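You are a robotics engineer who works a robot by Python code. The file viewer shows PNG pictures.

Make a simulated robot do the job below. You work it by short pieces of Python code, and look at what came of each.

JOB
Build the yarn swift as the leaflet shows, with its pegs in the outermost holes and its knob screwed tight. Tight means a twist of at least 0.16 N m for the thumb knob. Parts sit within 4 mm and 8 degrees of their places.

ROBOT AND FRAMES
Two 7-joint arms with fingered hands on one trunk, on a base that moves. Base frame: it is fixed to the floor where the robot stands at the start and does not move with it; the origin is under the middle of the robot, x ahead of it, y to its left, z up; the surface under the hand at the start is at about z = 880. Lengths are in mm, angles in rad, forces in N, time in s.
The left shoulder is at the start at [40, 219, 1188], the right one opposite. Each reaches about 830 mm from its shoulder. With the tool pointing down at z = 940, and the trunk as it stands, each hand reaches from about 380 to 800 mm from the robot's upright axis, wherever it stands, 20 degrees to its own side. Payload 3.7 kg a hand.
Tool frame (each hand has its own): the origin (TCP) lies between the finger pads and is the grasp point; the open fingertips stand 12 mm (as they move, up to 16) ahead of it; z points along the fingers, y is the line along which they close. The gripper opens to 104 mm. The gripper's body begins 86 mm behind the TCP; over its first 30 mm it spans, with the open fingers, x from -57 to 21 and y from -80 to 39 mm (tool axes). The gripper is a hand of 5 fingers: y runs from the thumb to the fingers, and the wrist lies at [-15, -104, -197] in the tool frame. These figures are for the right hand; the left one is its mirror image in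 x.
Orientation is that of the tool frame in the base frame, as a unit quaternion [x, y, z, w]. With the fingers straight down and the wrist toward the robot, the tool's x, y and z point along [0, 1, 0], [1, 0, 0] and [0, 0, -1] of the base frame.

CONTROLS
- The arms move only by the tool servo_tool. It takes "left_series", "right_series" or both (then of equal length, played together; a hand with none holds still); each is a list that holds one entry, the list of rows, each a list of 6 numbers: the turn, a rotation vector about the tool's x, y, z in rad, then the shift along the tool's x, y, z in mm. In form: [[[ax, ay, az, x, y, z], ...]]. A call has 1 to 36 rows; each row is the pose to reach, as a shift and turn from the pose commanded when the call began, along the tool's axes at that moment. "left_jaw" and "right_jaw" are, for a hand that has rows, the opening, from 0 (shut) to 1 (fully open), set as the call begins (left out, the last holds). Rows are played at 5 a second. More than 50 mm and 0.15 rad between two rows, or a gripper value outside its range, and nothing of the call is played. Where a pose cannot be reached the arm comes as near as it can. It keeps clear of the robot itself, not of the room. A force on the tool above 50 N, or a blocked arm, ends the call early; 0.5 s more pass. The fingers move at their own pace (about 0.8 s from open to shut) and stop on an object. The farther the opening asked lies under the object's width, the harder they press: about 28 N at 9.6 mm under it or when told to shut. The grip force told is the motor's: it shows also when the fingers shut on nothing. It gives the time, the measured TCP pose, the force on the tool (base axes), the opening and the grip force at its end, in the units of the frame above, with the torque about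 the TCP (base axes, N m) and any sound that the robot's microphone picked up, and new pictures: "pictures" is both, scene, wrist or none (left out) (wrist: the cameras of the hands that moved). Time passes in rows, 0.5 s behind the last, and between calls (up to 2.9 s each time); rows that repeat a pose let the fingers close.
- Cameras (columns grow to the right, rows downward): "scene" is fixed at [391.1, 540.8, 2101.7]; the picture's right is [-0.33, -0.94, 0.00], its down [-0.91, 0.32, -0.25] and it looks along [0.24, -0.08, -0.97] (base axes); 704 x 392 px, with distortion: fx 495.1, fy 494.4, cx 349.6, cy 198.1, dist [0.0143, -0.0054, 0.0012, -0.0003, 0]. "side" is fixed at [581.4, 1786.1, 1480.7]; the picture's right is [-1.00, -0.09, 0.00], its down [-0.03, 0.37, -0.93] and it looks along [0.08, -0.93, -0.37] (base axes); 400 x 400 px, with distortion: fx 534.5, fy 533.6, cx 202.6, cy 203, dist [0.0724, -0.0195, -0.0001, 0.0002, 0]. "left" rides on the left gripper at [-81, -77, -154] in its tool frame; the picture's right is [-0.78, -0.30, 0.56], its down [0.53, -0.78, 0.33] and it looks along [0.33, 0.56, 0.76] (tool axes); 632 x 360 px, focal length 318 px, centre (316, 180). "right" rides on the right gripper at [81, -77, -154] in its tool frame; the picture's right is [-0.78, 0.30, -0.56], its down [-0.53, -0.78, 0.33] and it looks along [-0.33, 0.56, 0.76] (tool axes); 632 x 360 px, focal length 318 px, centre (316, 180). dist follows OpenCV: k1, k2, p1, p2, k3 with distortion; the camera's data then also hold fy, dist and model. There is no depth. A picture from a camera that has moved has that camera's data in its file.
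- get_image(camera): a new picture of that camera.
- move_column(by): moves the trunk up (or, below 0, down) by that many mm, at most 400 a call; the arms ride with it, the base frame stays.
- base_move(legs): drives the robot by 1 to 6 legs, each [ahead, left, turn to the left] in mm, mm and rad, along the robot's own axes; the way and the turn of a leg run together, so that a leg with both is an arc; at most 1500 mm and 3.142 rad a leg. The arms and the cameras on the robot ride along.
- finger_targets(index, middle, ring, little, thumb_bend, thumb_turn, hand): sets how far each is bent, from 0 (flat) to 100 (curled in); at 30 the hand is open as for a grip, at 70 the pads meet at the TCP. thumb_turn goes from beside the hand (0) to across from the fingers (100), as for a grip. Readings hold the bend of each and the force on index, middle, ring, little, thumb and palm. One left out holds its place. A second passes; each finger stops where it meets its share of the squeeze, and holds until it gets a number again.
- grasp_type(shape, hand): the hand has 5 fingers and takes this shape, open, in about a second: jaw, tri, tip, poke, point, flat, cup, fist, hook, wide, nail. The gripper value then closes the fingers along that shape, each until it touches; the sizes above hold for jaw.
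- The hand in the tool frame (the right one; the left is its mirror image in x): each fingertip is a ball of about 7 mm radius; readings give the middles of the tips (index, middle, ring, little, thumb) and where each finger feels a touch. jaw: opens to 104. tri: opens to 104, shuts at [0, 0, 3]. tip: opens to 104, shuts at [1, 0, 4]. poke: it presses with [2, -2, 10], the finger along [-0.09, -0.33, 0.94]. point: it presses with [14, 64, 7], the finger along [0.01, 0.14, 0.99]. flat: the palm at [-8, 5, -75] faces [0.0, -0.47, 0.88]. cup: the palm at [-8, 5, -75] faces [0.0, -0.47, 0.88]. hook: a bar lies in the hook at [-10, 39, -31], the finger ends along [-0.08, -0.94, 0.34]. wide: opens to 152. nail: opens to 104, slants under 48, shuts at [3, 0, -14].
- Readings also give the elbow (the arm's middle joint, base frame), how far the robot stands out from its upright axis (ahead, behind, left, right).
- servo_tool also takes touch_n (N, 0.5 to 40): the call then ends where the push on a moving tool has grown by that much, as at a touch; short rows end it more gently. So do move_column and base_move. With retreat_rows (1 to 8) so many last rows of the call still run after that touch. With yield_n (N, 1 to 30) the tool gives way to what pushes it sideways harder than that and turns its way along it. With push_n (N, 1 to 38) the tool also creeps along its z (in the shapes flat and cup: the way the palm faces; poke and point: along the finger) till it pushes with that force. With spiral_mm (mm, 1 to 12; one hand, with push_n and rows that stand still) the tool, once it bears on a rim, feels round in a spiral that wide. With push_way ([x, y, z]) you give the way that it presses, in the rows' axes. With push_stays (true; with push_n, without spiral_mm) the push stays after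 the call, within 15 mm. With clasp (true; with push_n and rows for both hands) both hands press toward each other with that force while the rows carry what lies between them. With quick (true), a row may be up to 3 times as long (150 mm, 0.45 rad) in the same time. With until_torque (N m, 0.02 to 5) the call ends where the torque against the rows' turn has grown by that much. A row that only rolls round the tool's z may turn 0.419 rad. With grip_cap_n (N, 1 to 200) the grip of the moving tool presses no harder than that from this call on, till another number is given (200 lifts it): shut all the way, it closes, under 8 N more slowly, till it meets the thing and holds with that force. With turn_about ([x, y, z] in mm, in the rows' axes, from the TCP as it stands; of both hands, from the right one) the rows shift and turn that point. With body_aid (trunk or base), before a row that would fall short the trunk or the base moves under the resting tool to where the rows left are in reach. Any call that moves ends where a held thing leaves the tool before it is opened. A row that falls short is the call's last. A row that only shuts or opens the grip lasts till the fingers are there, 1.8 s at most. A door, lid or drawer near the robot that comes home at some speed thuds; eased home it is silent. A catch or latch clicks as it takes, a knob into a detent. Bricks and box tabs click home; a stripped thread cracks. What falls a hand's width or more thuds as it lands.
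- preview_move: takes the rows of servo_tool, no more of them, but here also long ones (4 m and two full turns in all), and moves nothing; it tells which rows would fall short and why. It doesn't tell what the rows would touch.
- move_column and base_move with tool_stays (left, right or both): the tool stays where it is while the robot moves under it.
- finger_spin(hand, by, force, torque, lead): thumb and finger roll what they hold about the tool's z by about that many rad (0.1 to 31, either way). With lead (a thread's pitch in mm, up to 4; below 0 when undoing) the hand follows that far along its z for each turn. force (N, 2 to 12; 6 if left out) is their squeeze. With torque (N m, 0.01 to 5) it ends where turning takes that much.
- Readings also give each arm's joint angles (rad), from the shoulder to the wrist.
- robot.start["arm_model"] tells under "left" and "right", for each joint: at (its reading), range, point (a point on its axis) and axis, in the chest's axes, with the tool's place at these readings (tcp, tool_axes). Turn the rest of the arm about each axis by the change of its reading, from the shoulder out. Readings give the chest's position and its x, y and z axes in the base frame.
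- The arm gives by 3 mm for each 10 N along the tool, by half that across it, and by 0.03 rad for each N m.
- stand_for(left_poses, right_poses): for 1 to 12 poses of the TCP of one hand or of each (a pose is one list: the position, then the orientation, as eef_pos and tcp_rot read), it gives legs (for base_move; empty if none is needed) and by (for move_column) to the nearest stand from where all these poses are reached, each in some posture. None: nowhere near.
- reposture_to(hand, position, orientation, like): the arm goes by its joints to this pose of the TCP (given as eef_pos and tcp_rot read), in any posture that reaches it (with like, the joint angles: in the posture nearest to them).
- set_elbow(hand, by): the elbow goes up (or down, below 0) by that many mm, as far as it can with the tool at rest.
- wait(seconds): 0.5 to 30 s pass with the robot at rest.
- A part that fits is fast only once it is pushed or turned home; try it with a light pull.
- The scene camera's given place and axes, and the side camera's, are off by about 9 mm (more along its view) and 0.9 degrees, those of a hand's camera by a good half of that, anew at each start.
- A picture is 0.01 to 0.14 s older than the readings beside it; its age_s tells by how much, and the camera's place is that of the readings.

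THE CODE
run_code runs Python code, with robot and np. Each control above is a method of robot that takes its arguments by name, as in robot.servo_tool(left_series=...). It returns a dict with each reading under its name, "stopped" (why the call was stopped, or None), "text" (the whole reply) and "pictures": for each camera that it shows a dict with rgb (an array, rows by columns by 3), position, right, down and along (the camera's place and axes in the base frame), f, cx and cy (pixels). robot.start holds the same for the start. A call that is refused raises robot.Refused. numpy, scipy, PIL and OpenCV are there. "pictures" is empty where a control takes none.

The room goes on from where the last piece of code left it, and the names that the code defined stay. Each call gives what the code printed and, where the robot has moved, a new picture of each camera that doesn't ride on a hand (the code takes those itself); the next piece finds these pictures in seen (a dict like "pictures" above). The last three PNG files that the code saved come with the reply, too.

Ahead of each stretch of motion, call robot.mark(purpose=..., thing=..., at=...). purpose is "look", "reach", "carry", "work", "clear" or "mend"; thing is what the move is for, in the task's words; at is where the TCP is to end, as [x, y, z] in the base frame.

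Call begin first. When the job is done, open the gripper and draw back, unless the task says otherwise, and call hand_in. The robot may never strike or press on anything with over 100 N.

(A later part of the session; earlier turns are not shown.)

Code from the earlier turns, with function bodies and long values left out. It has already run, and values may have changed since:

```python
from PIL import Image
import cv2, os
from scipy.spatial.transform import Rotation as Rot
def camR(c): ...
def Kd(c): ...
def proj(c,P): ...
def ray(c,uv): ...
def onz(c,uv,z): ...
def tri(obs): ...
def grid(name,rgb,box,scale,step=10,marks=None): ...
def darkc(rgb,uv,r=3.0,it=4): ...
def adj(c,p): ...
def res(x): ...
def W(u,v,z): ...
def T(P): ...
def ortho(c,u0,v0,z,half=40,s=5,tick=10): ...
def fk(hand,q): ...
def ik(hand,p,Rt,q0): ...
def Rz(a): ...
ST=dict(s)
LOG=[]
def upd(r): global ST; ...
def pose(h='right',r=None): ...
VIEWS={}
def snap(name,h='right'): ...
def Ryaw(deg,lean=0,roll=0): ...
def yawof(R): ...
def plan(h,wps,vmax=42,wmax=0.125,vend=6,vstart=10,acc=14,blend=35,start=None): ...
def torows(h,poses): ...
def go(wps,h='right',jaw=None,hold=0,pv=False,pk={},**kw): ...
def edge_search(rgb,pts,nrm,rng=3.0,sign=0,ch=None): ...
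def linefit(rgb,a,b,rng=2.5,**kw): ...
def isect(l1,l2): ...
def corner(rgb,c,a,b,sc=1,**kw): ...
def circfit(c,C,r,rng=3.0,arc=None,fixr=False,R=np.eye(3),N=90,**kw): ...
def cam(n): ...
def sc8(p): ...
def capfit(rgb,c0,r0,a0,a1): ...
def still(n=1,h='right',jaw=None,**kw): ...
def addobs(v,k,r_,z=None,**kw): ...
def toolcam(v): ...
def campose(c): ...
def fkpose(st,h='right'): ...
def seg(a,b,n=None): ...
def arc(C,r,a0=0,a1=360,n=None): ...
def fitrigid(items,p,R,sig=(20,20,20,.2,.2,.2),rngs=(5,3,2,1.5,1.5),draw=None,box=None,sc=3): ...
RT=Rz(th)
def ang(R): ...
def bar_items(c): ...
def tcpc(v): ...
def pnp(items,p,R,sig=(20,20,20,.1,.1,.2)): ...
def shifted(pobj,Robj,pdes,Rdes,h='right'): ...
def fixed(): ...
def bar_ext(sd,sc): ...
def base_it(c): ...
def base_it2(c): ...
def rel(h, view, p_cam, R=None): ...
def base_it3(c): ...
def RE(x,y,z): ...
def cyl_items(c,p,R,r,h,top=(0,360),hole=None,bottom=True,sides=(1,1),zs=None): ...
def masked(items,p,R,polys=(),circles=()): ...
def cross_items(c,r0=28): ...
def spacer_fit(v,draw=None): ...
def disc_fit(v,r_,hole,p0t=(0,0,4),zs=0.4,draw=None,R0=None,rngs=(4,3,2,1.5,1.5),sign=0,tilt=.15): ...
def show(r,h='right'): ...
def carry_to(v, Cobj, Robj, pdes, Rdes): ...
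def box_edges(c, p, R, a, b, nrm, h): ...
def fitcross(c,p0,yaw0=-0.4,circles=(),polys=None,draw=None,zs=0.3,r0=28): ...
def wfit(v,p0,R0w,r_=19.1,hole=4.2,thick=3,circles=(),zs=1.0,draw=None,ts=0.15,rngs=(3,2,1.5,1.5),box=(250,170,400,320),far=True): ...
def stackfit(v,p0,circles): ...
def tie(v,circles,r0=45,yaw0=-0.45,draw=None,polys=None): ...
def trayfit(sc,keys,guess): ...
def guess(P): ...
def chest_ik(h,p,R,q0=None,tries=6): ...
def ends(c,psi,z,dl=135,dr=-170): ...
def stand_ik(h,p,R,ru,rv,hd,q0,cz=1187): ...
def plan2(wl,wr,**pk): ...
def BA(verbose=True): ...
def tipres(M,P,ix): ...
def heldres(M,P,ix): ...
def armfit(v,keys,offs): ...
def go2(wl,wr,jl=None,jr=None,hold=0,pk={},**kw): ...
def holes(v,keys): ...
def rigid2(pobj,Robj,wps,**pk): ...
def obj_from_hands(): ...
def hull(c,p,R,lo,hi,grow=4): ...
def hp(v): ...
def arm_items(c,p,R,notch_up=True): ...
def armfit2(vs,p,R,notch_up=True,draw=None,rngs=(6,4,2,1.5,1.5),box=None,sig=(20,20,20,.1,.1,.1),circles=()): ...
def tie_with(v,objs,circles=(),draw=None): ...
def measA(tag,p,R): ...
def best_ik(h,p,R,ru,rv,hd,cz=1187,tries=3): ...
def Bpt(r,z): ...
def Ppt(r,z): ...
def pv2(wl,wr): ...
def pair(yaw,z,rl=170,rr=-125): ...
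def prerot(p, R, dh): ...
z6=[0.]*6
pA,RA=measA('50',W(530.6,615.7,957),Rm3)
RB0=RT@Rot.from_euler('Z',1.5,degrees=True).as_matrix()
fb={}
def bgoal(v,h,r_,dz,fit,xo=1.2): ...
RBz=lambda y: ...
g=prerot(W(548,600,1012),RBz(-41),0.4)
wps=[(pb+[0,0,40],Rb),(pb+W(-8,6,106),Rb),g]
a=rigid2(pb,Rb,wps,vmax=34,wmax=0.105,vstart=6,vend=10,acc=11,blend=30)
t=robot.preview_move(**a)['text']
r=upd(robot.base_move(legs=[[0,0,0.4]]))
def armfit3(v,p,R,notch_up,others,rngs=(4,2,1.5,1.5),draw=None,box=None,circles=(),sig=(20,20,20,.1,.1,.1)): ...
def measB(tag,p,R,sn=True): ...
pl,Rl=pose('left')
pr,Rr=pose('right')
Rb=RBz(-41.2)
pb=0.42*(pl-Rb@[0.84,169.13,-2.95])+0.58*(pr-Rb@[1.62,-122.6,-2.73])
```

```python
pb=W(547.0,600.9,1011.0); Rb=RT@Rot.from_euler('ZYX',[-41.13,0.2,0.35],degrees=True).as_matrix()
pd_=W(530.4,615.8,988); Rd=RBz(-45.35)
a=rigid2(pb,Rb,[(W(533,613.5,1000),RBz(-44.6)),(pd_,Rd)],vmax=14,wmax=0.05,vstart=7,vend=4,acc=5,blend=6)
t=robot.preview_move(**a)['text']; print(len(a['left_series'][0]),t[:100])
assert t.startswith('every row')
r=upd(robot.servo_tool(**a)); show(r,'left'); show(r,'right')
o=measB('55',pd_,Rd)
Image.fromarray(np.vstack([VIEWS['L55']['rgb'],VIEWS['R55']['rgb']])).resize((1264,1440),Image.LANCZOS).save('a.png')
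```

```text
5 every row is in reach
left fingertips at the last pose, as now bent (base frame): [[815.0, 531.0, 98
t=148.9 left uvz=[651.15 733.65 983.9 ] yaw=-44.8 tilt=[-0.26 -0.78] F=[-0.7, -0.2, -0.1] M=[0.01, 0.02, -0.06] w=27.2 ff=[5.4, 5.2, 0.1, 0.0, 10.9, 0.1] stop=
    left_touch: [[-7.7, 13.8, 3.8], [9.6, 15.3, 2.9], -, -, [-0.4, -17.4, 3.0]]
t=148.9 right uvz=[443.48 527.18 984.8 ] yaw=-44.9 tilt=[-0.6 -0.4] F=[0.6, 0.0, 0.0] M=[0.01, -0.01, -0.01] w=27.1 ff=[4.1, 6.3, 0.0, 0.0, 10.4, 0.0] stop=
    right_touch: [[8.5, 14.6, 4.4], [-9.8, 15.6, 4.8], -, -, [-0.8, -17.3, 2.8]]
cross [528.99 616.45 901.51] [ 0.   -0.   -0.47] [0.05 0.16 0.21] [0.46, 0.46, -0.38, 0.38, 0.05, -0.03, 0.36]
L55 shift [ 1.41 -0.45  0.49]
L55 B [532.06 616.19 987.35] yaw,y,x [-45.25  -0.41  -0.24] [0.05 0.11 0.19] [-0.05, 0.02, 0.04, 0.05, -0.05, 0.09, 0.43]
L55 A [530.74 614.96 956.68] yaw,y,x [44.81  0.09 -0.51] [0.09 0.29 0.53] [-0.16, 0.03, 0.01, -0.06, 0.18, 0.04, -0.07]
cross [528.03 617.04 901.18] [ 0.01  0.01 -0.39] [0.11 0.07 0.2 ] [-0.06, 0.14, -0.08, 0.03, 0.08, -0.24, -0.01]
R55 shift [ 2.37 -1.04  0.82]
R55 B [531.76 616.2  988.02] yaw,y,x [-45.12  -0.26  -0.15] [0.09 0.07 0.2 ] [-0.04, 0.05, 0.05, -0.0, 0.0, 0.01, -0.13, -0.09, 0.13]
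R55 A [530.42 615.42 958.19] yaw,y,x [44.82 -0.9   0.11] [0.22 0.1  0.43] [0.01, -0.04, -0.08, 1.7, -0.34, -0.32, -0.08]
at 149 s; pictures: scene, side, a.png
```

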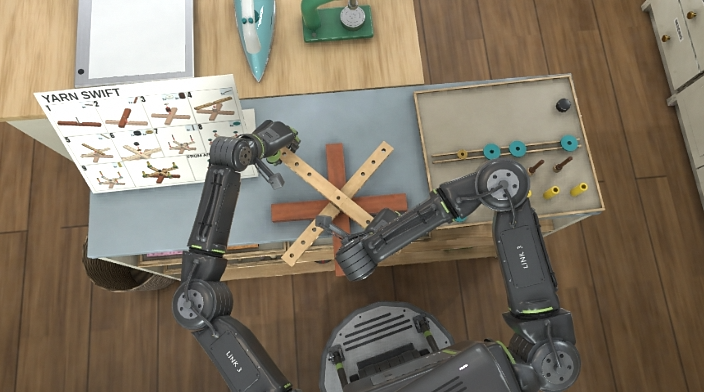

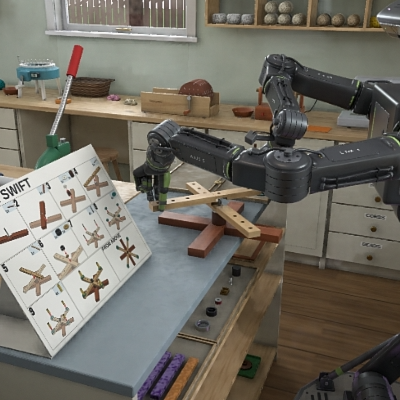

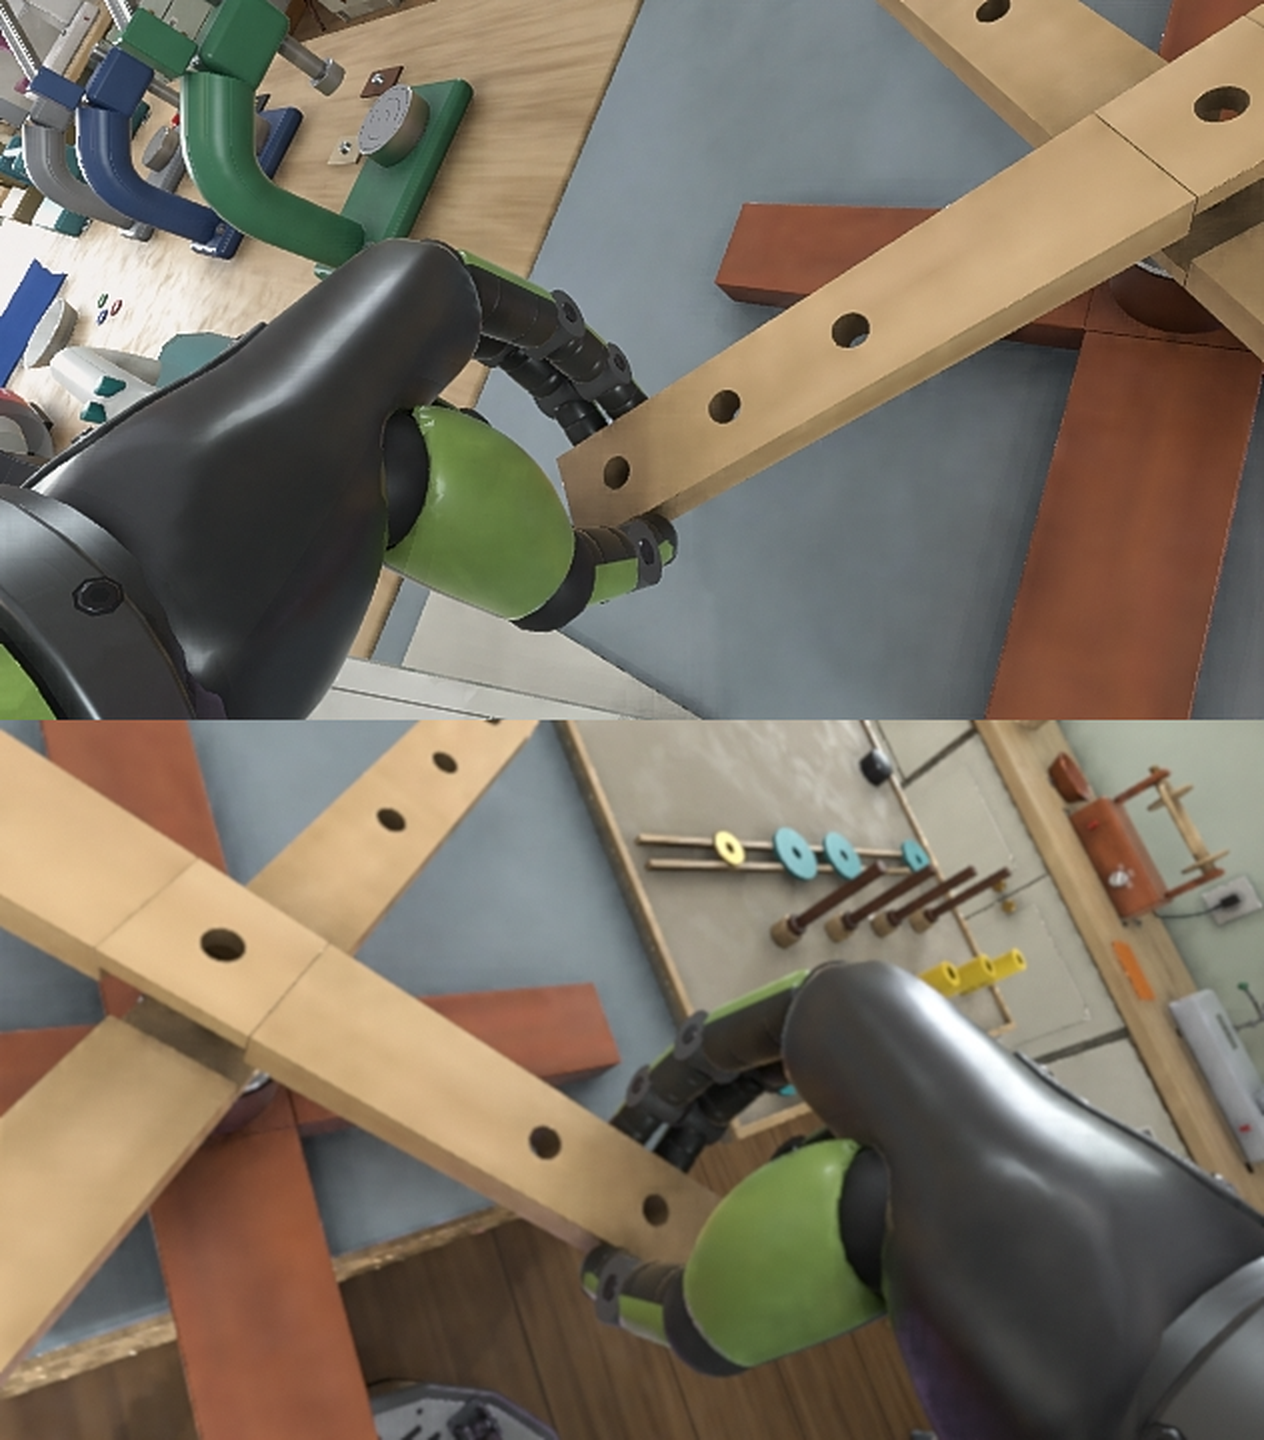

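```python
pb=W(531.9,616.2,987.7); Rb=RT@Rot.from_euler('ZYX',[-45.19,-0.3,-0.18],degrees=True).as_matrix()
Rd=RBz(-45.2); pd_=W(530.45,615.7,976)
a=rigid2(pb,Rb,[(W(530.45,615.7,984),Rd),(pd_,Rd)],vmax=3.2,wmax=0.02,vstart=2.5,vend=2,acc=1,blend=1)
r=upd(robot.servo_tool(**a,touch_n=2.5)); show(r,'left'); show(r,'right')
o=measB('56',pd_,Rd)
Image.fromarray(np.vstack([VIEWS['L56']['rgb'],VIEWS['R56']['rgb']])).resize((1264,1440),Image.LANCZOS).save('a.png')
```

```text
t=150.2 left uvz=[648.89 734.83 972.1 ] yaw=-44.9 tilt=[ 0.01 -0.47] F=[-0.1, 0.5, 0.1] M=[0.01, 0.02, -0.04] w=26.9 ff=[5.9, 5.3, 0.0, 0.0, 11.2, 0.1] stop=
    left_touch: [[-8.2, 15.5, 4.6], [9.3, 14.4, 3.0], -, -, [0.6, -17.0, 3.1]]
t=150.2 right uvz=[442.06 526.3  973.  ] yaw=-44.9 tilt=[-0.39  0.13] F=[0.2, -1.2, -0.5] M=[0.03, 0.0, -0.01] w=27.1 ff=[4.0, 6.4, 0.0, 0.0, 10.6, 0.0] stop=
    right_touch: [[8.5, 15.6, 4.6], [-9.3, 14.6, 4.5], -, -, [0.0, -17.2, 3.0]]
cross [529.91 616.48 900.71] [ 0.   -0.01 -0.35] [0.05 0.17 0.19] [0.57, 0.53, -0.38, 0.32, -0.05, -0.04]
L56 shift [ 0.49 -0.48  1.29]
L56 B [529.95 616.23 976.24] yaw,y,x [-45.11  -0.04  -0.1 ] [0.05 0.1  0.18] [-0.06, 0.02, 0.06, 0.1, -0.0, 0.04, 0.38]
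L56 A [530.86 615.25 957.51] yaw,y,x [44.36  0.05  0.9 ] [1.03 1.73 0.62] [-0.14, 0.03, 0.03, 0.0, 0.09]
cross [528.67 617.09 901.8 ] [ 0.01  0.   -0.29] [0.11 0.07 0.2 ] [-0.05, 0.24, -0.05, 0.06, 0.03, 0.11, -0.08]
R56 shift [ 1.73 -1.09  0.2 ]
R56 B [529.71 616.13 977.04] yaw,y,x [-44.95  -0.01   0.02] [0.1  0.07 0.2 ] [-0.05, 0.12, 0.13, 0.03, 0.01, -0.07, -0.06, -0.13, 0.27]
R56 A [531.15 614.72 957.81] yaw,y,x [45.02 -1.42  0.27] [0.31 0.3  0.41] [0.16, -0.11, -0.11, 0.3, -0.39, -0.21]
at 150 s; pictures: scene, side, a.png
```

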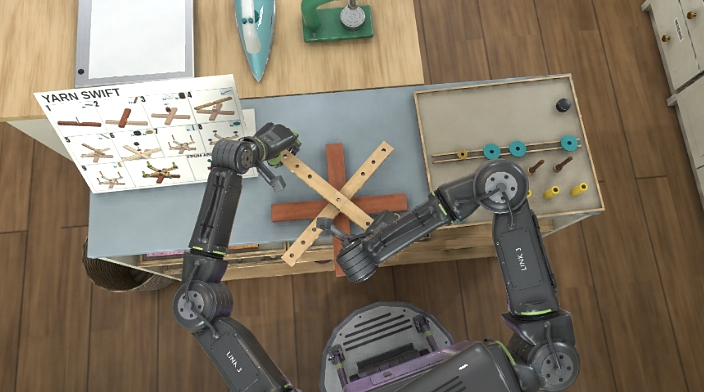

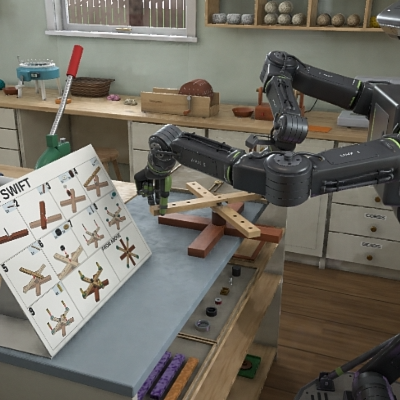

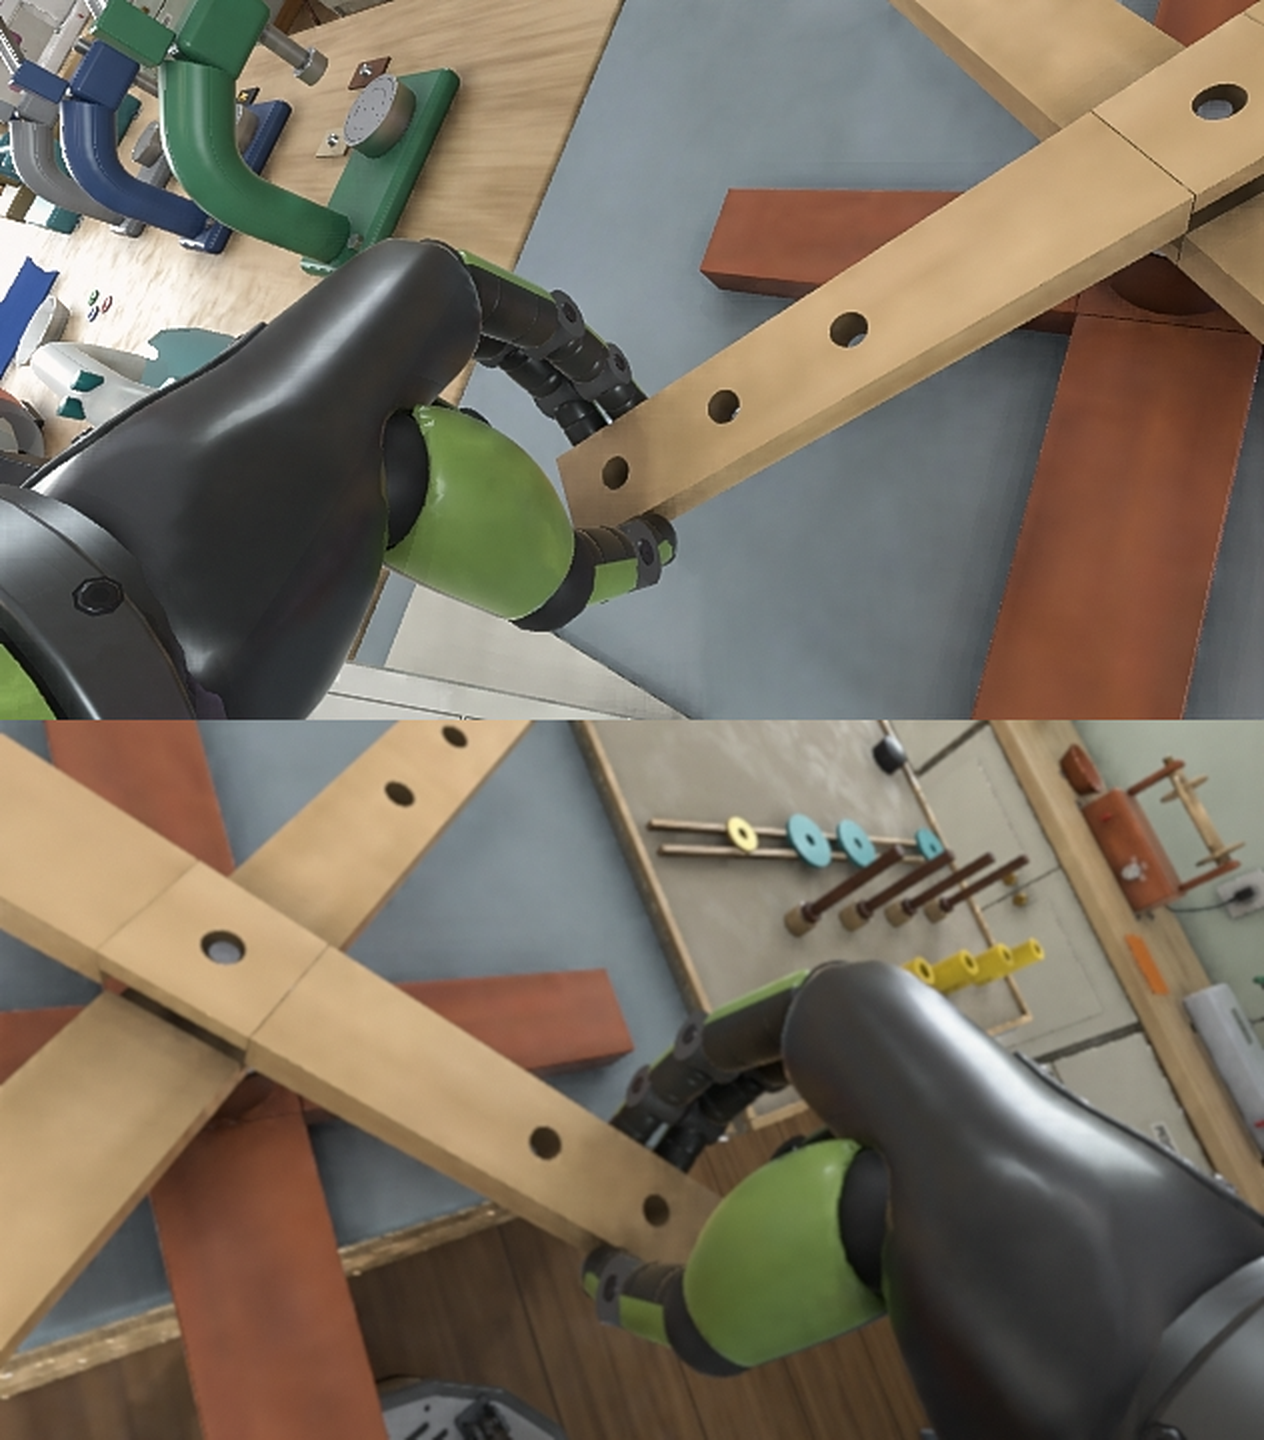

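```python
def notchmarks(c,pA_,RA_,pB_,RB_):
    A_=[pA_+RA_@np.array([x,y,0]) for x in np.linspace(-16,16,9) for y in (-16.3,16.3)]
    B_=[pB_+RB_@np.array([x,y,z]) for x in (-16,) for y in (-16.3,16.3) for z in (-8,-12,-16)]
    return proj(c,np.array(A_+B_))
grid('a.png',VIEWS['R56']['rgb'],(30,90,170,200),8,10,marks=notchmarks(cam('R56'),pA,RA,*o['R'][0]))
grid('b.png',VIEWS['L56']['rgb'],(520,30,632,150),8,10,marks=notchmarks(cam('L56'),pA,RA,*o['L'][0]))
```

```text
at 150 s; pictures: a.png, b.png
```

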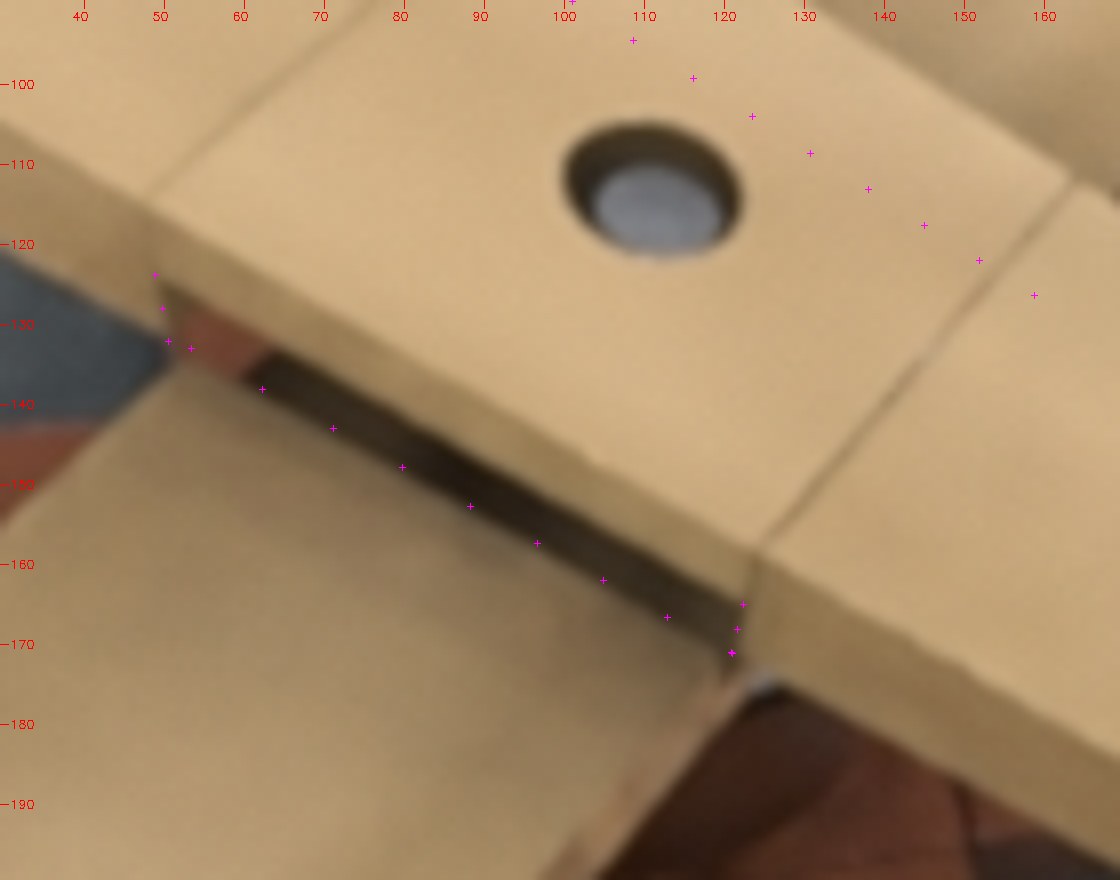

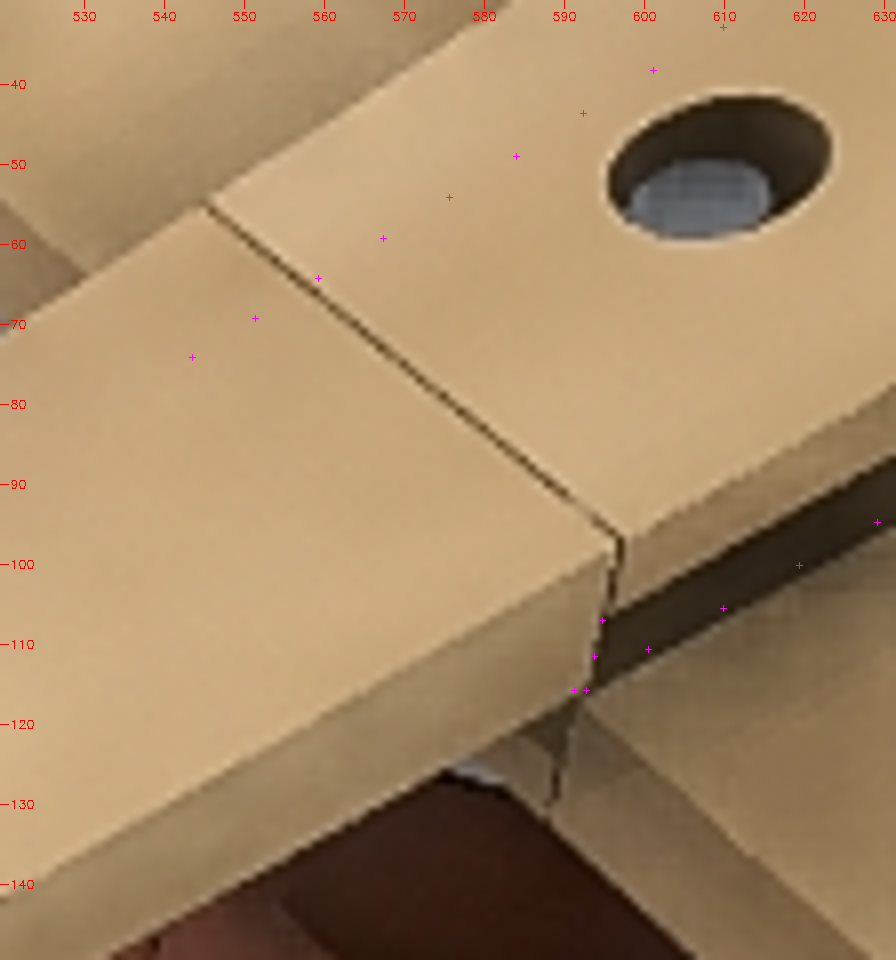

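```python
pb=W(529.85,616.2,976.6); Rb=RBz(-45.05)
Rd=RBz(-45.15)
a=rigid2(pb,Rb,[(W(530.6,615.45,976.0),Rd),(W(530.6,615.45,956.3),Rd)],vmax=3.5,wmax=0.02,vstart=1.2,vend=1.5,acc=1,blend=0.3)
r=upd(robot.servo_tool(**a,touch_n=2.5)); show(r,'left'); show(r,'right')
zb=0.5*(pose('left')[0][2]+pose('right')[0][2])+3.8
o=measB('57',W(530.6,615.45,zb),Rd)
Image.fromarray(np.vstack([VIEWS['L57']['rgb'],VIEWS['R57']['rgb']])).resize((1264,1440),Image.LANCZOS).save('a.png')
```

```text
t=152.2 left uvz=[651.49 733.53 956.9 ] yaw=-44.9 tilt=[ 0.01 -0.47] F=[-1.0, 0.7, -0.3] M=[0.02, 0.05, -0.04] w=26.2 ff=[5.9, 5.4, 0.0, 0.0, 11.5, 0.0] stop=stopped in row 7 (left hand): the force on the tool changed by as much as w
    left_touch: [[-7.6, 14.5, 3.9], [8.6, 14.8, 2.7], -, -, [-0.7, -17.1, 2.8]]
t=152.2 right uvz=[442.59 526.23 959.  ] yaw=-44.9 tilt=[-0.39  0.13] F=[1.0, 0.7, -1.3] M=[-0.02, -0.01, -0.01] w=27.1 ff=[4.0, 6.5, 0.0, 0.1, 11.0, 0.0] stop=stopped in row 7 (left hand): the force on the tool changed by as much as w
    right_touch: [[9.2, 14.5, 4.2], [-9.4, 13.9, 3.1], -, -, [0.4, -17.3, 3.3]]
cross [530.18 613.05 896.33] [-0.   -0.01 -0.4 ] [0.06 0.21 0.25] [0.01, -0.08, 0.0, None, 0.07, -0.03]
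L57 shift [0.22 2.95 5.67]
L57 B [530.93 617.75 964.75] yaw,y,x [-45.63  -0.41  -0.11] [0.05 0.1  0.19] [0.0, 0.02, 0.01, 0.08, 0.04, 0.06, 0.18]
L57 A [530.98 615.32 958.09] yaw,y,x [44.42 -0.26  0.03] [1.06 1.74 0.97] [0.02, -0.0, 0.01]
cross [528.34 616.99 902.17] [-0.01  0.   -0.36] [0.11 0.08 0.19] [0.01, 0.02, 0.03, 0.19, -0.56, -0.03, 0.18]
R57 shift [ 2.06 -0.99 -0.17]
R57 B [530.84 615.69 962.14] yaw,y,x [-45.5   -0.36  -0.07] [0.1  0.09 0.22] [-0.03, 0.06, 0.11, 0.08, 0.02, -0.01, -0.12, -0.07, 0.5]
R57 A [531.73 614.56 957.46] yaw,y,x [44.79  0.05  0.48] [0.22 0.32 0.23] [-0.09, 0.03, 0.0, -0.01, 0.02, -0.12]
at 152 s; pictures: scene, side, a.png
```

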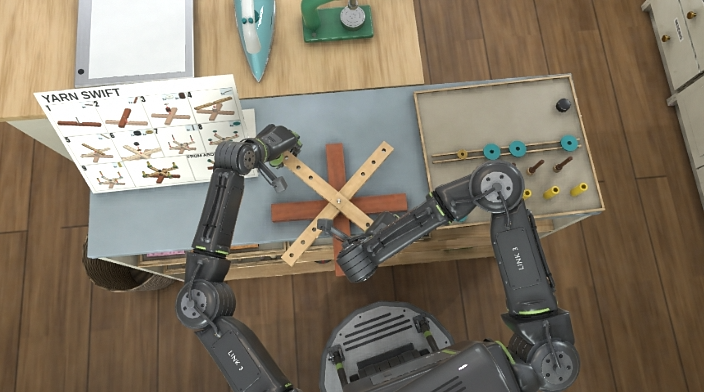

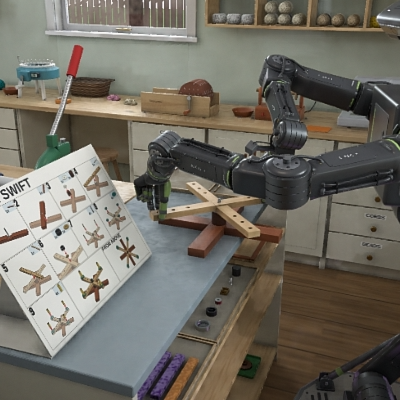

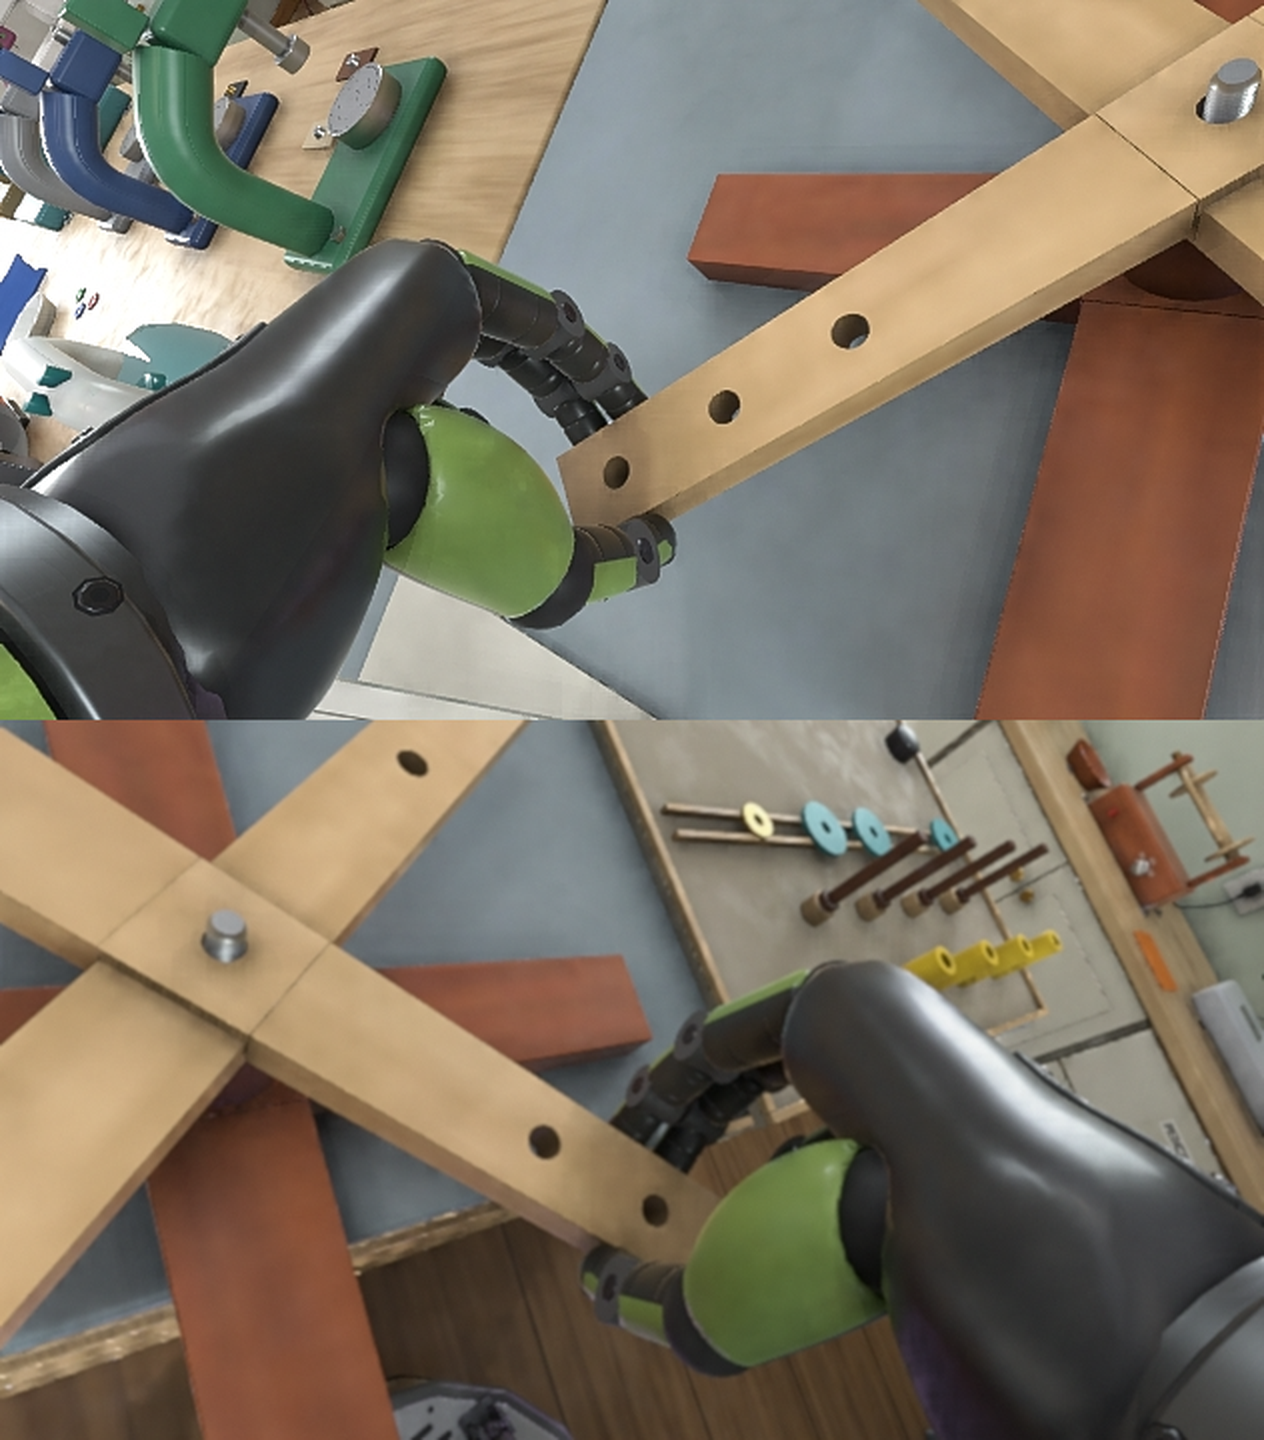

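```python
robot.mark(purpose="work",thing="arm B pressed home in the notch",at=[float(x) for x in pose('right')[0]-[0,0,5]])
pb=W(530.8,615.7,962); Rb=RBz(-45.5)
a=rigid2(pb,Rb,[(W(530.6,615.7,956.5),RBz(-45.3))],vmax=2,wmax=0.02,vstart=2,vend=1.2,acc=1,blend=0.3)
for k in a: a[k][0]+= [a[k][0][-1]]*2
r=upd(robot.servo_tool(**a,touch_n=5)); show(r,'left'); show(r,'right')
snap('L58','left'); snap('R58')
tie_with('R58',[(W(530.6,615.7,958),RBz(-45.3)),(pA,RA)])
bB=armfit3('R58',W(530.6,615.7,958),RBz(-45.3),False,[]); bA=armfit3('R58',pA,RA,True,[bB],rngs=(3,2,1.5),sig=(2,2,1,.02,.02,.05))
grid('a.png',VIEWS['R58']['rgb'],(20,50,200,210),6,10)
grid('b.png',VIEWS['L58']['rgb'],(500,0,632,150),7,10)
```

```text
t=154.0 left uvz=[650.31 732.92 955.7 ] yaw=-44.7 tilt=[-0.46 -0.48] F=[-0.62, -0.45, 2.65] M=[-0.03, -0.05, -0.01] w=22.5 ff=[5.5, 5.8, 0.1, 0.1, 10.9, 0.0] stop=stopped in row 6 (left hand): the force on the tool changed by as much as w
    left_touch: [[-8.5, 14.9, 4.1], [6.9, 14.6, 8.3], -, -, [0.2, -17.7, 2.2]]
t=154.0 right uvz=[443.41 527.47 956.6 ] yaw=-45.0 tilt=[-0.36  0.02] F=[1.58, 1.03, 3.73] M=[0.0, -0.04, 0.02] w=23.1 ff=[4.9, 5.6, 0.0, 0.1, 10.8, 0.1] stop=stopped in row 6 (left hand): the force on the tool changed by as much as w
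    right_touch: [[8.6, 14.5, 3.5], [-6.3, 15.1, 8.5], -, -, [0.6, -17.3, 1.8]]
cross [528.73 616.98 901.1 ] [-0.01  0.   -0.22] [0.11 0.08 0.19] [0.07, -0.42, -0.03, 0.27, 0.14, -0.55, -0.07, 0.12]
R58 shift [ 1.67 -0.98  0.9 ]
R58 B [529.97 614.59 958.39] yaw,y,x [-45.1    1.56   0.54] [0.1  0.09 0.22] [-0.04, 0.1, 0.11, 0.03, -0.01, -0.07, -0.08, -0.19, 0.29]
R58 A [536.42 609.7  955.11] yaw,y,x [45.67 -1.36  3.24] [0.29 0.4  0.26] [-0.02, -0.05, 0.27, -0.54, 0.46, 0.14]
at 154 s; pictures: scene, side, a.png, b.png
```

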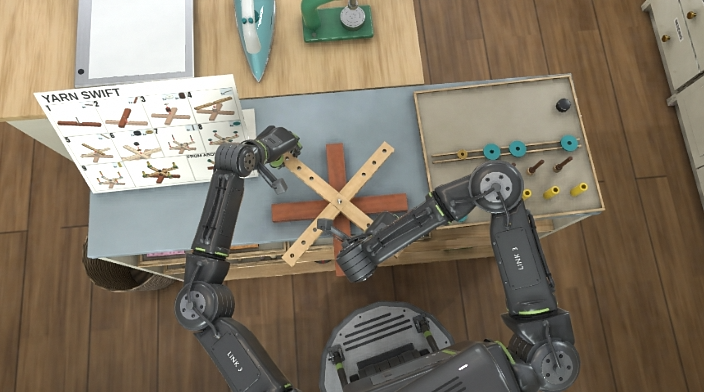

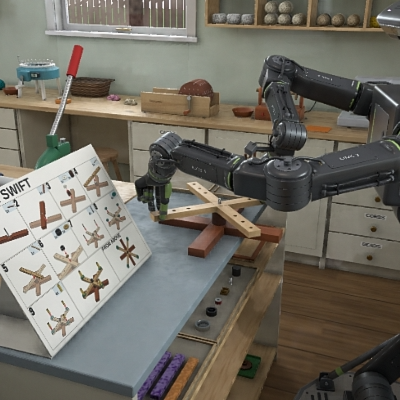

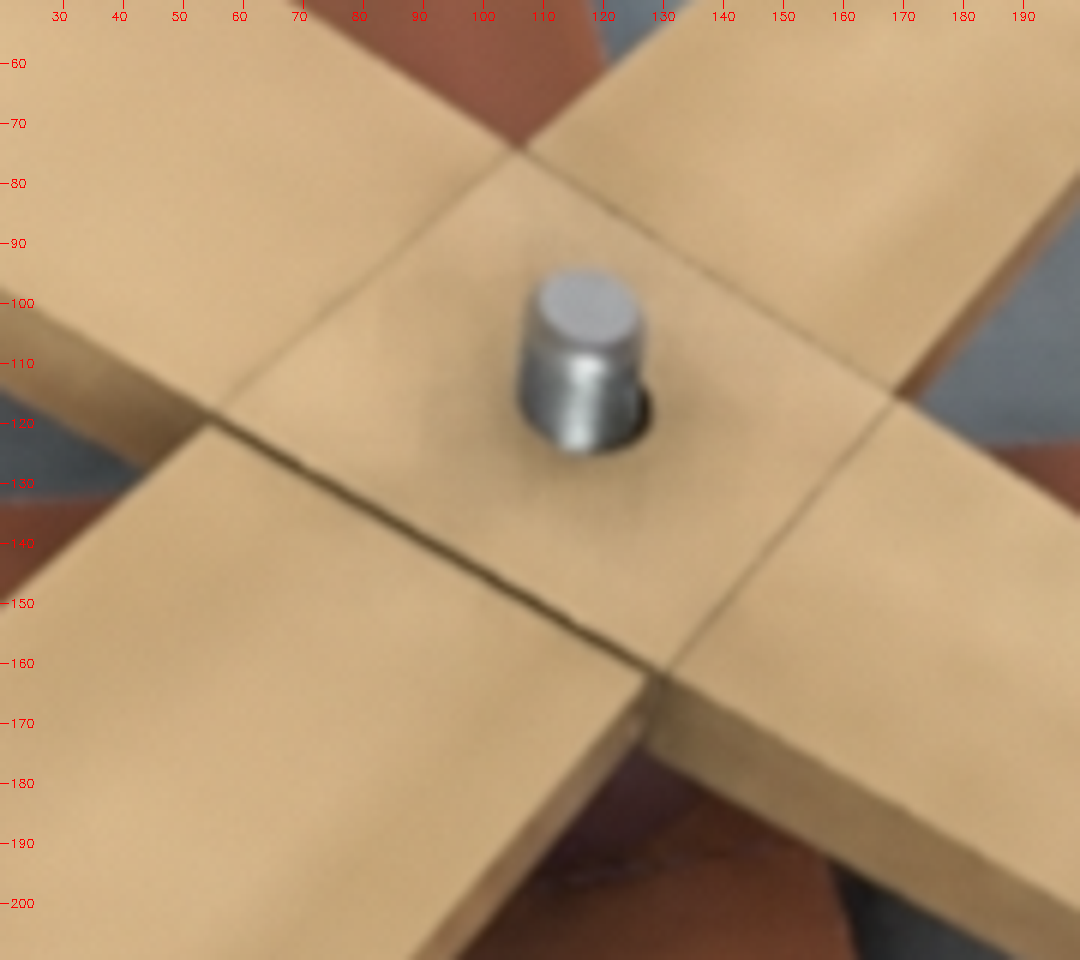

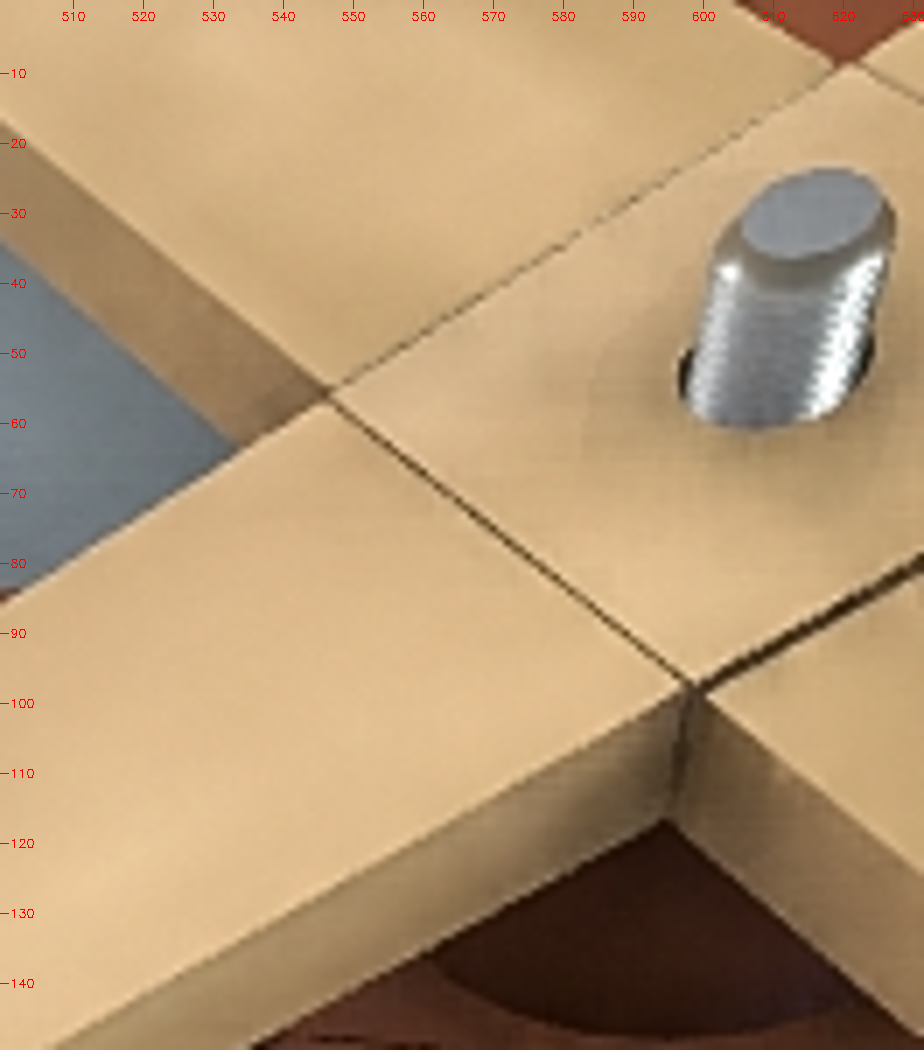

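```python
for r in LOG:
    if 55<r['clock']<97:
        pr,Rr=pose('right',r)
        tl=[l for l in r['text'].split('\n') if l.startswith('right_touch')]
        ft=np.array(r['right_fingertips'])
        print(r['clock'],r['right_shape'],T(pr),round(yawof(Rr),1),'w',r['right_width'],'F',r['right_contact_force'],'ff',r['right_finger forces'],'idx',ft[0],'mid',ft[1],'th',ft[4],tl)
```

```text
56.1 tri [653.6  342.11 975.8 ] 43.1 w 54.1 F [0.1, 0.2, -0.9] ff [0.0, 0.0, 0.0, 0.0, 0.0, 0.1] idx [ 9.4 33.9  3.9] mid [-9.3 33.9  3.2] th [  0.1 -35.7   2. ] []
57.0 tip [653.67 342.23 975.9 ] 43.1 w 100.1 F [0.3, -0.4, -0.3] ff [0.0, 0.0, 0.0, 0.0, 0.0, 0.1] idx [-0.1 54.7  3. ] mid [ -8.4  -3.4 -46.3] th [ -0.2 -59.3   1.9] []
58.5 tip [655.19 337.87 911.9 ] 43.1 w 44.1 F [-0.1, 0.4, -0.3] ff [0.0, 0.1, 0.1, 0.0, 0.0, 0.0] idx [-0.2 26.8  4.5] mid [ -8.8  -4.  -46.4] th [  0.1 -30.2   2.4] []
59.5 tip [652.94 338.63 901.4 ] 43.1 w 46.6 F [0.3, 0.2, 0.2] ff [0.0, 0.1, 0.0, 0.1, 0.0, 0.0] idx [-0.7 30.5  3.7] mid [ -8.8  -4.  -46.4] th [  0.1 -31.6   2.9] []
61.5 tip [653.1  339.19 901.  ] 43.1 w 35.5 F [0.2, -0.1, -0.2] ff [5.7, 0.0, 0.0, 0.0, 5.8, 0.0] idx [ 0.1 23.6  2.6] mid [ -8.8  -3.9 -57.1] th [  0.3 -23.1   1.8] ['right_touch: [[0.3, 18.7, 3.0], -, -, -, [-0.6, -18.4, 2.8]]']
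62.9 tip [652.91 338.32 923.5 ] 42.9 w 14.5 F [0.2, 0.1, 0.9] ff [0.0, 0.0, 0.0, 0.0, 0.1, 0.0] idx [ 0.  15.2  4.9] mid [ -8.8  -4.1 -48.4] th [ -0.1 -15.1   2.9] []
64.1 tri [653.62 338.39 924.  ] 43.1 w 95.9 F [0.2, -0.4, -0.4] ff [0.0, 0.0, 0.1, 0.0, 0.1, 0.0] idx [ 8.5 53.5  3.6] mid [-9.1 55.6  4.7] th [ -0.5 -57.    2.4] []
66.5 tri [647.03 335.07 910.8 ] -0.1 w 40.3 F [-0.2, -0.2, 0.5] ff [0.1, 0.0, 0.0, 0.0, 0.0, 0.0] idx [ 8.6 28.3  4.3] mid [-7.4 28.7  3.8] th [  0.1 -29.    2.8] []
68.0 tri [646.36 334.07 904.2 ] 0.0 w 40.2 F [-0.2, 0.0, -0.1] ff [0.0, 0.1, 0.0, 0.1, 0.1, 0.0] idx [ 8.6 28.3  4.3] mid [-8.9 27.7  4.1] th [  0.1 -29.    2.8] []
69.9 tri [645.   334.55 902.9 ] 0.0 w 35.7 F [0.1, 0.1, 0.7] ff [0.1, 1.0, 0.0, 0.0, 0.0, 0.1] idx [ 8.5 26.7  3.6] mid [-9.1 25.   4.2] th [  0.  -27.2   2.6] ['right_touch: [-, [-8.9, 43.0, 0.0], -, -, -]']
71.5 tri [643.15 334.09 900.8 ] -0.1 w 33.5 F [2.1, -1.2, 3.9] ff [1.5, 3.4, 0.0, 0.0, 1.9, 0.0] idx [ 9.6 25.3  3.8] mid [-9.2 24.6  3.5] th [  0.1 -22.6   3.7] ['right_touch: [[8.1, 21.1, 4.4], [-8.3, 19.2, 7.7], -, -, [1.9, -19.2, 5.9]]']
73.0 tri [640.59 333.23 912.1 ] -0.1 w 32.9 F [0.6, 0.0, 0.6] ff [0.0, 0.1, 0.1, 0.0, 0.1, 0.0] idx [ 8.8 22.9  3.7] mid [-9.2 24.6  3.5] th [  0.2 -23.2   2.4] []
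76.4 tri [615.55 335.95 925.9 ] 0.0 w 32.2 F [-0.1, -0.1, -0.3] ff [0.0, 0.0, 0.1, 0.1, 0.0, 0.1] idx [ 7.5 24.5  3.6] mid [-8.3 23.6  3.7] th [  0.2 -23.2   2.4] []
79.3 tri [612.01 333.61 926.1 ] 92.1 w 46.3 F [-0.4, -0.4, 0.5] ff [0.0, 0.0, 0.0, 0.1, 0.0, 0.1] idx [ 8.1 30.8  4.1] mid [-8.1 31.6  4.1] th [ -0.5 -31.8   2.5] []
80.2 nail [611.97 333.39 926.1 ] 92.1 w 92.7 F [-0.3, -0.2, -0.4] ff [0.0, 0.0, 0.0, 0.1, 0.0, 0.0] idx [ 1.4 56.5  2.9] mid [ -8.6  -4.5 -45.2] th [  0.2 -60.2   1.9] []
81.8 nail [609.71 332.92 911.3 ] 92.1 w 48.4 F [0.4, -0.4, 0.3] ff [0.0, 0.0, 0.1, 0.1, 0.1, 0.0] idx [  0.8  31.  -14.2] mid [ -9.3  -4.  -46.6] th [ -0.1 -32.1 -13.9] []
83.3 nail [614.65 336.65 886.1 ] 92.1 w 43.9 F [0.6, -0.2, 0.2] ff [0.0, 0.0, 0.0, 0.0, 0.0, 0.1] idx [  1.3  30.3 -13.7] mid [ -9.3  -4.  -46.6] th [  1.3 -30.1 -14. ] []
84.5 nail [615.3  336.51 881.8 ] 92.0 w 45.0 F [-0.9, -0.3, 3.7] ff [2.8, 0.1, 0.1, 0.1, 1.0, 0.0] idx [  1.2  29.1 -13.7] mid [ -9.3  -4.  -46.6] th [  1.  -29.9 -15.2] ['right_touch: [[1.0, 38.8, -10.6], -, -, -, [-3.1, -25.1, -7.2]]']
86.0 nail [614.82 336.38 882.  ] 92.0 w 32.7 F [0.7, -0.7, 2.3] ff [5.7, 0.0, 0.1, 0.0, 4.3, 0.0] idx [  1.9  22.1 -14. ] mid [ -8.9  -3.1 -52.7] th [  1.8 -25.5 -15.8] ['right_touch: [[3.0, 17.5, -13.6], -, -, -, [2.9, -19.3, -12.2]]']
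87.2 nail [615.16 334.61 905.1 ] 92.1 w 31.7 F [-0.1, 0.2, -0.5] ff [3.0, 0.0, 0.1, 0.0, 3.5, 0.0] idx [  1.8  22.7 -13.9] mid [ -8.9  -3.7 -53.8] th [  1.8 -23.7 -14.7] ['right_touch: [[3.4, 18.2, -13.2], -, -, -, [3.4, -18.8, -11.1]]']
90.1 nail [531.05 615.04 972.7 ] 80.0 w 31.7 F [-0.7, 0.5, -0.2] ff [2.9, 0.1, 0.0, 0.1, 3.5, 0.0] idx [  1.8  22.7 -13.9] mid [ -8.9  -3.7 -53.8] th [  1.8 -23.7 -14.7] ['right_touch: [[2.7, 17.6, -13.0], -, -, -, [5.1, -19.4, -9.8]]']
91.1 nail [533.36 614.49 963.9 ] 80.0 w 31.0 F [-0.1, 0.9, 0.2] ff [2.8, 0.0, 0.1, 0.0, 3.4, 0.0] idx [  1.8  22.7 -13.9] mid [ -8.9  -3.7 -53.8] th [  1.8 -23.7 -14.7] ['right_touch: [[2.5, 18.4, -13.7], -, -, -, [2.6, -19.1, -10.2]]']
92.2 nail [531.83 614.   960.8 ] 80.0 w 31.0 F [0.1, 0.6, 0.4] ff [2.6, 0.0, 0.0, 0.0, 3.3, 0.0] idx [  1.8  22.7 -13.9] mid [ -8.9  -3.7 -53.8] th [  0.3 -24.9 -15.3] ['right_touch: [[3.8, 16.8, -12.7], -, -, -, [2.9, -19.3, -9.5]]']
94.2 nail [533.94 614.64 935.8 ] 80.0 w 31.4 F [0.2, -0.3, -0.5] ff [2.8, 0.1, 0.0, 0.0, 4.4, 0.0] idx [  2.2  21.9 -13.7] mid [ -8.9  -3.7 -53.8] th [  2.7 -25.1 -15.1] ['right_touch: [[3.1, 16.6, -14.6], -, -, -, [4.9, -19.2, -10.0]]']
95.3 nail [533.57 614.85 931.6 ] 80.0 w 47.4 F [0.6, -0.6, 0.2] ff [0.0, 0.1, 0.1, 0.1, 0.0, 0.1] idx [  0.9  31.2 -13.5] mid [ -9.2  -3.8 -47.6] th [  0.8 -32.2 -14.5] []
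96.9 nail [ 538.1   564.52 1051.8 ] 61.8 w 47.4 F [-0.6, -0.3, 0.0] ff [0.0, 0.1, 0.1, 0.0, 0.1, 0.0] idx [  0.9  31.2 -13.5] mid [ -9.1  -4.5 -48.1] th [  0.8 -32.2 -14.5] []
at 154 s; pictures: none, as the robot has not moved
```

```python
ims=[]
for v in ['R31','R32','R33','R34','R35','R36','R37','R38']:
    st=VIEWS[v]['st']; print(v,st['clock'],st['right_shape'],st['right_width'])
    ims.append(cv2.resize(VIEWS[v]['rgb'][170:320,250:400],None,fx=2.6,fy=2.6,interpolation=cv2.INTER_CUBIC))
Image.fromarray(np.vstack([np.hstack(ims[:4]),np.hstack(ims[4:])])).save('a.png')
grid('b.png',VIEWS['L53']['rgb'],(380,225,490,325),10,10)
```

```text
R31 84.5 nail 45.0
R32 86.0 nail 32.7
R33 87.2 nail 31.7
R34 90.1 nail 31.7
R35 91.1 nail 31.0
R36 92.2 nail 31.0
R37 94.2 nail 31.4
R38 96.9 nail 47.4
at 154 s; pictures: a.png, b.png
```

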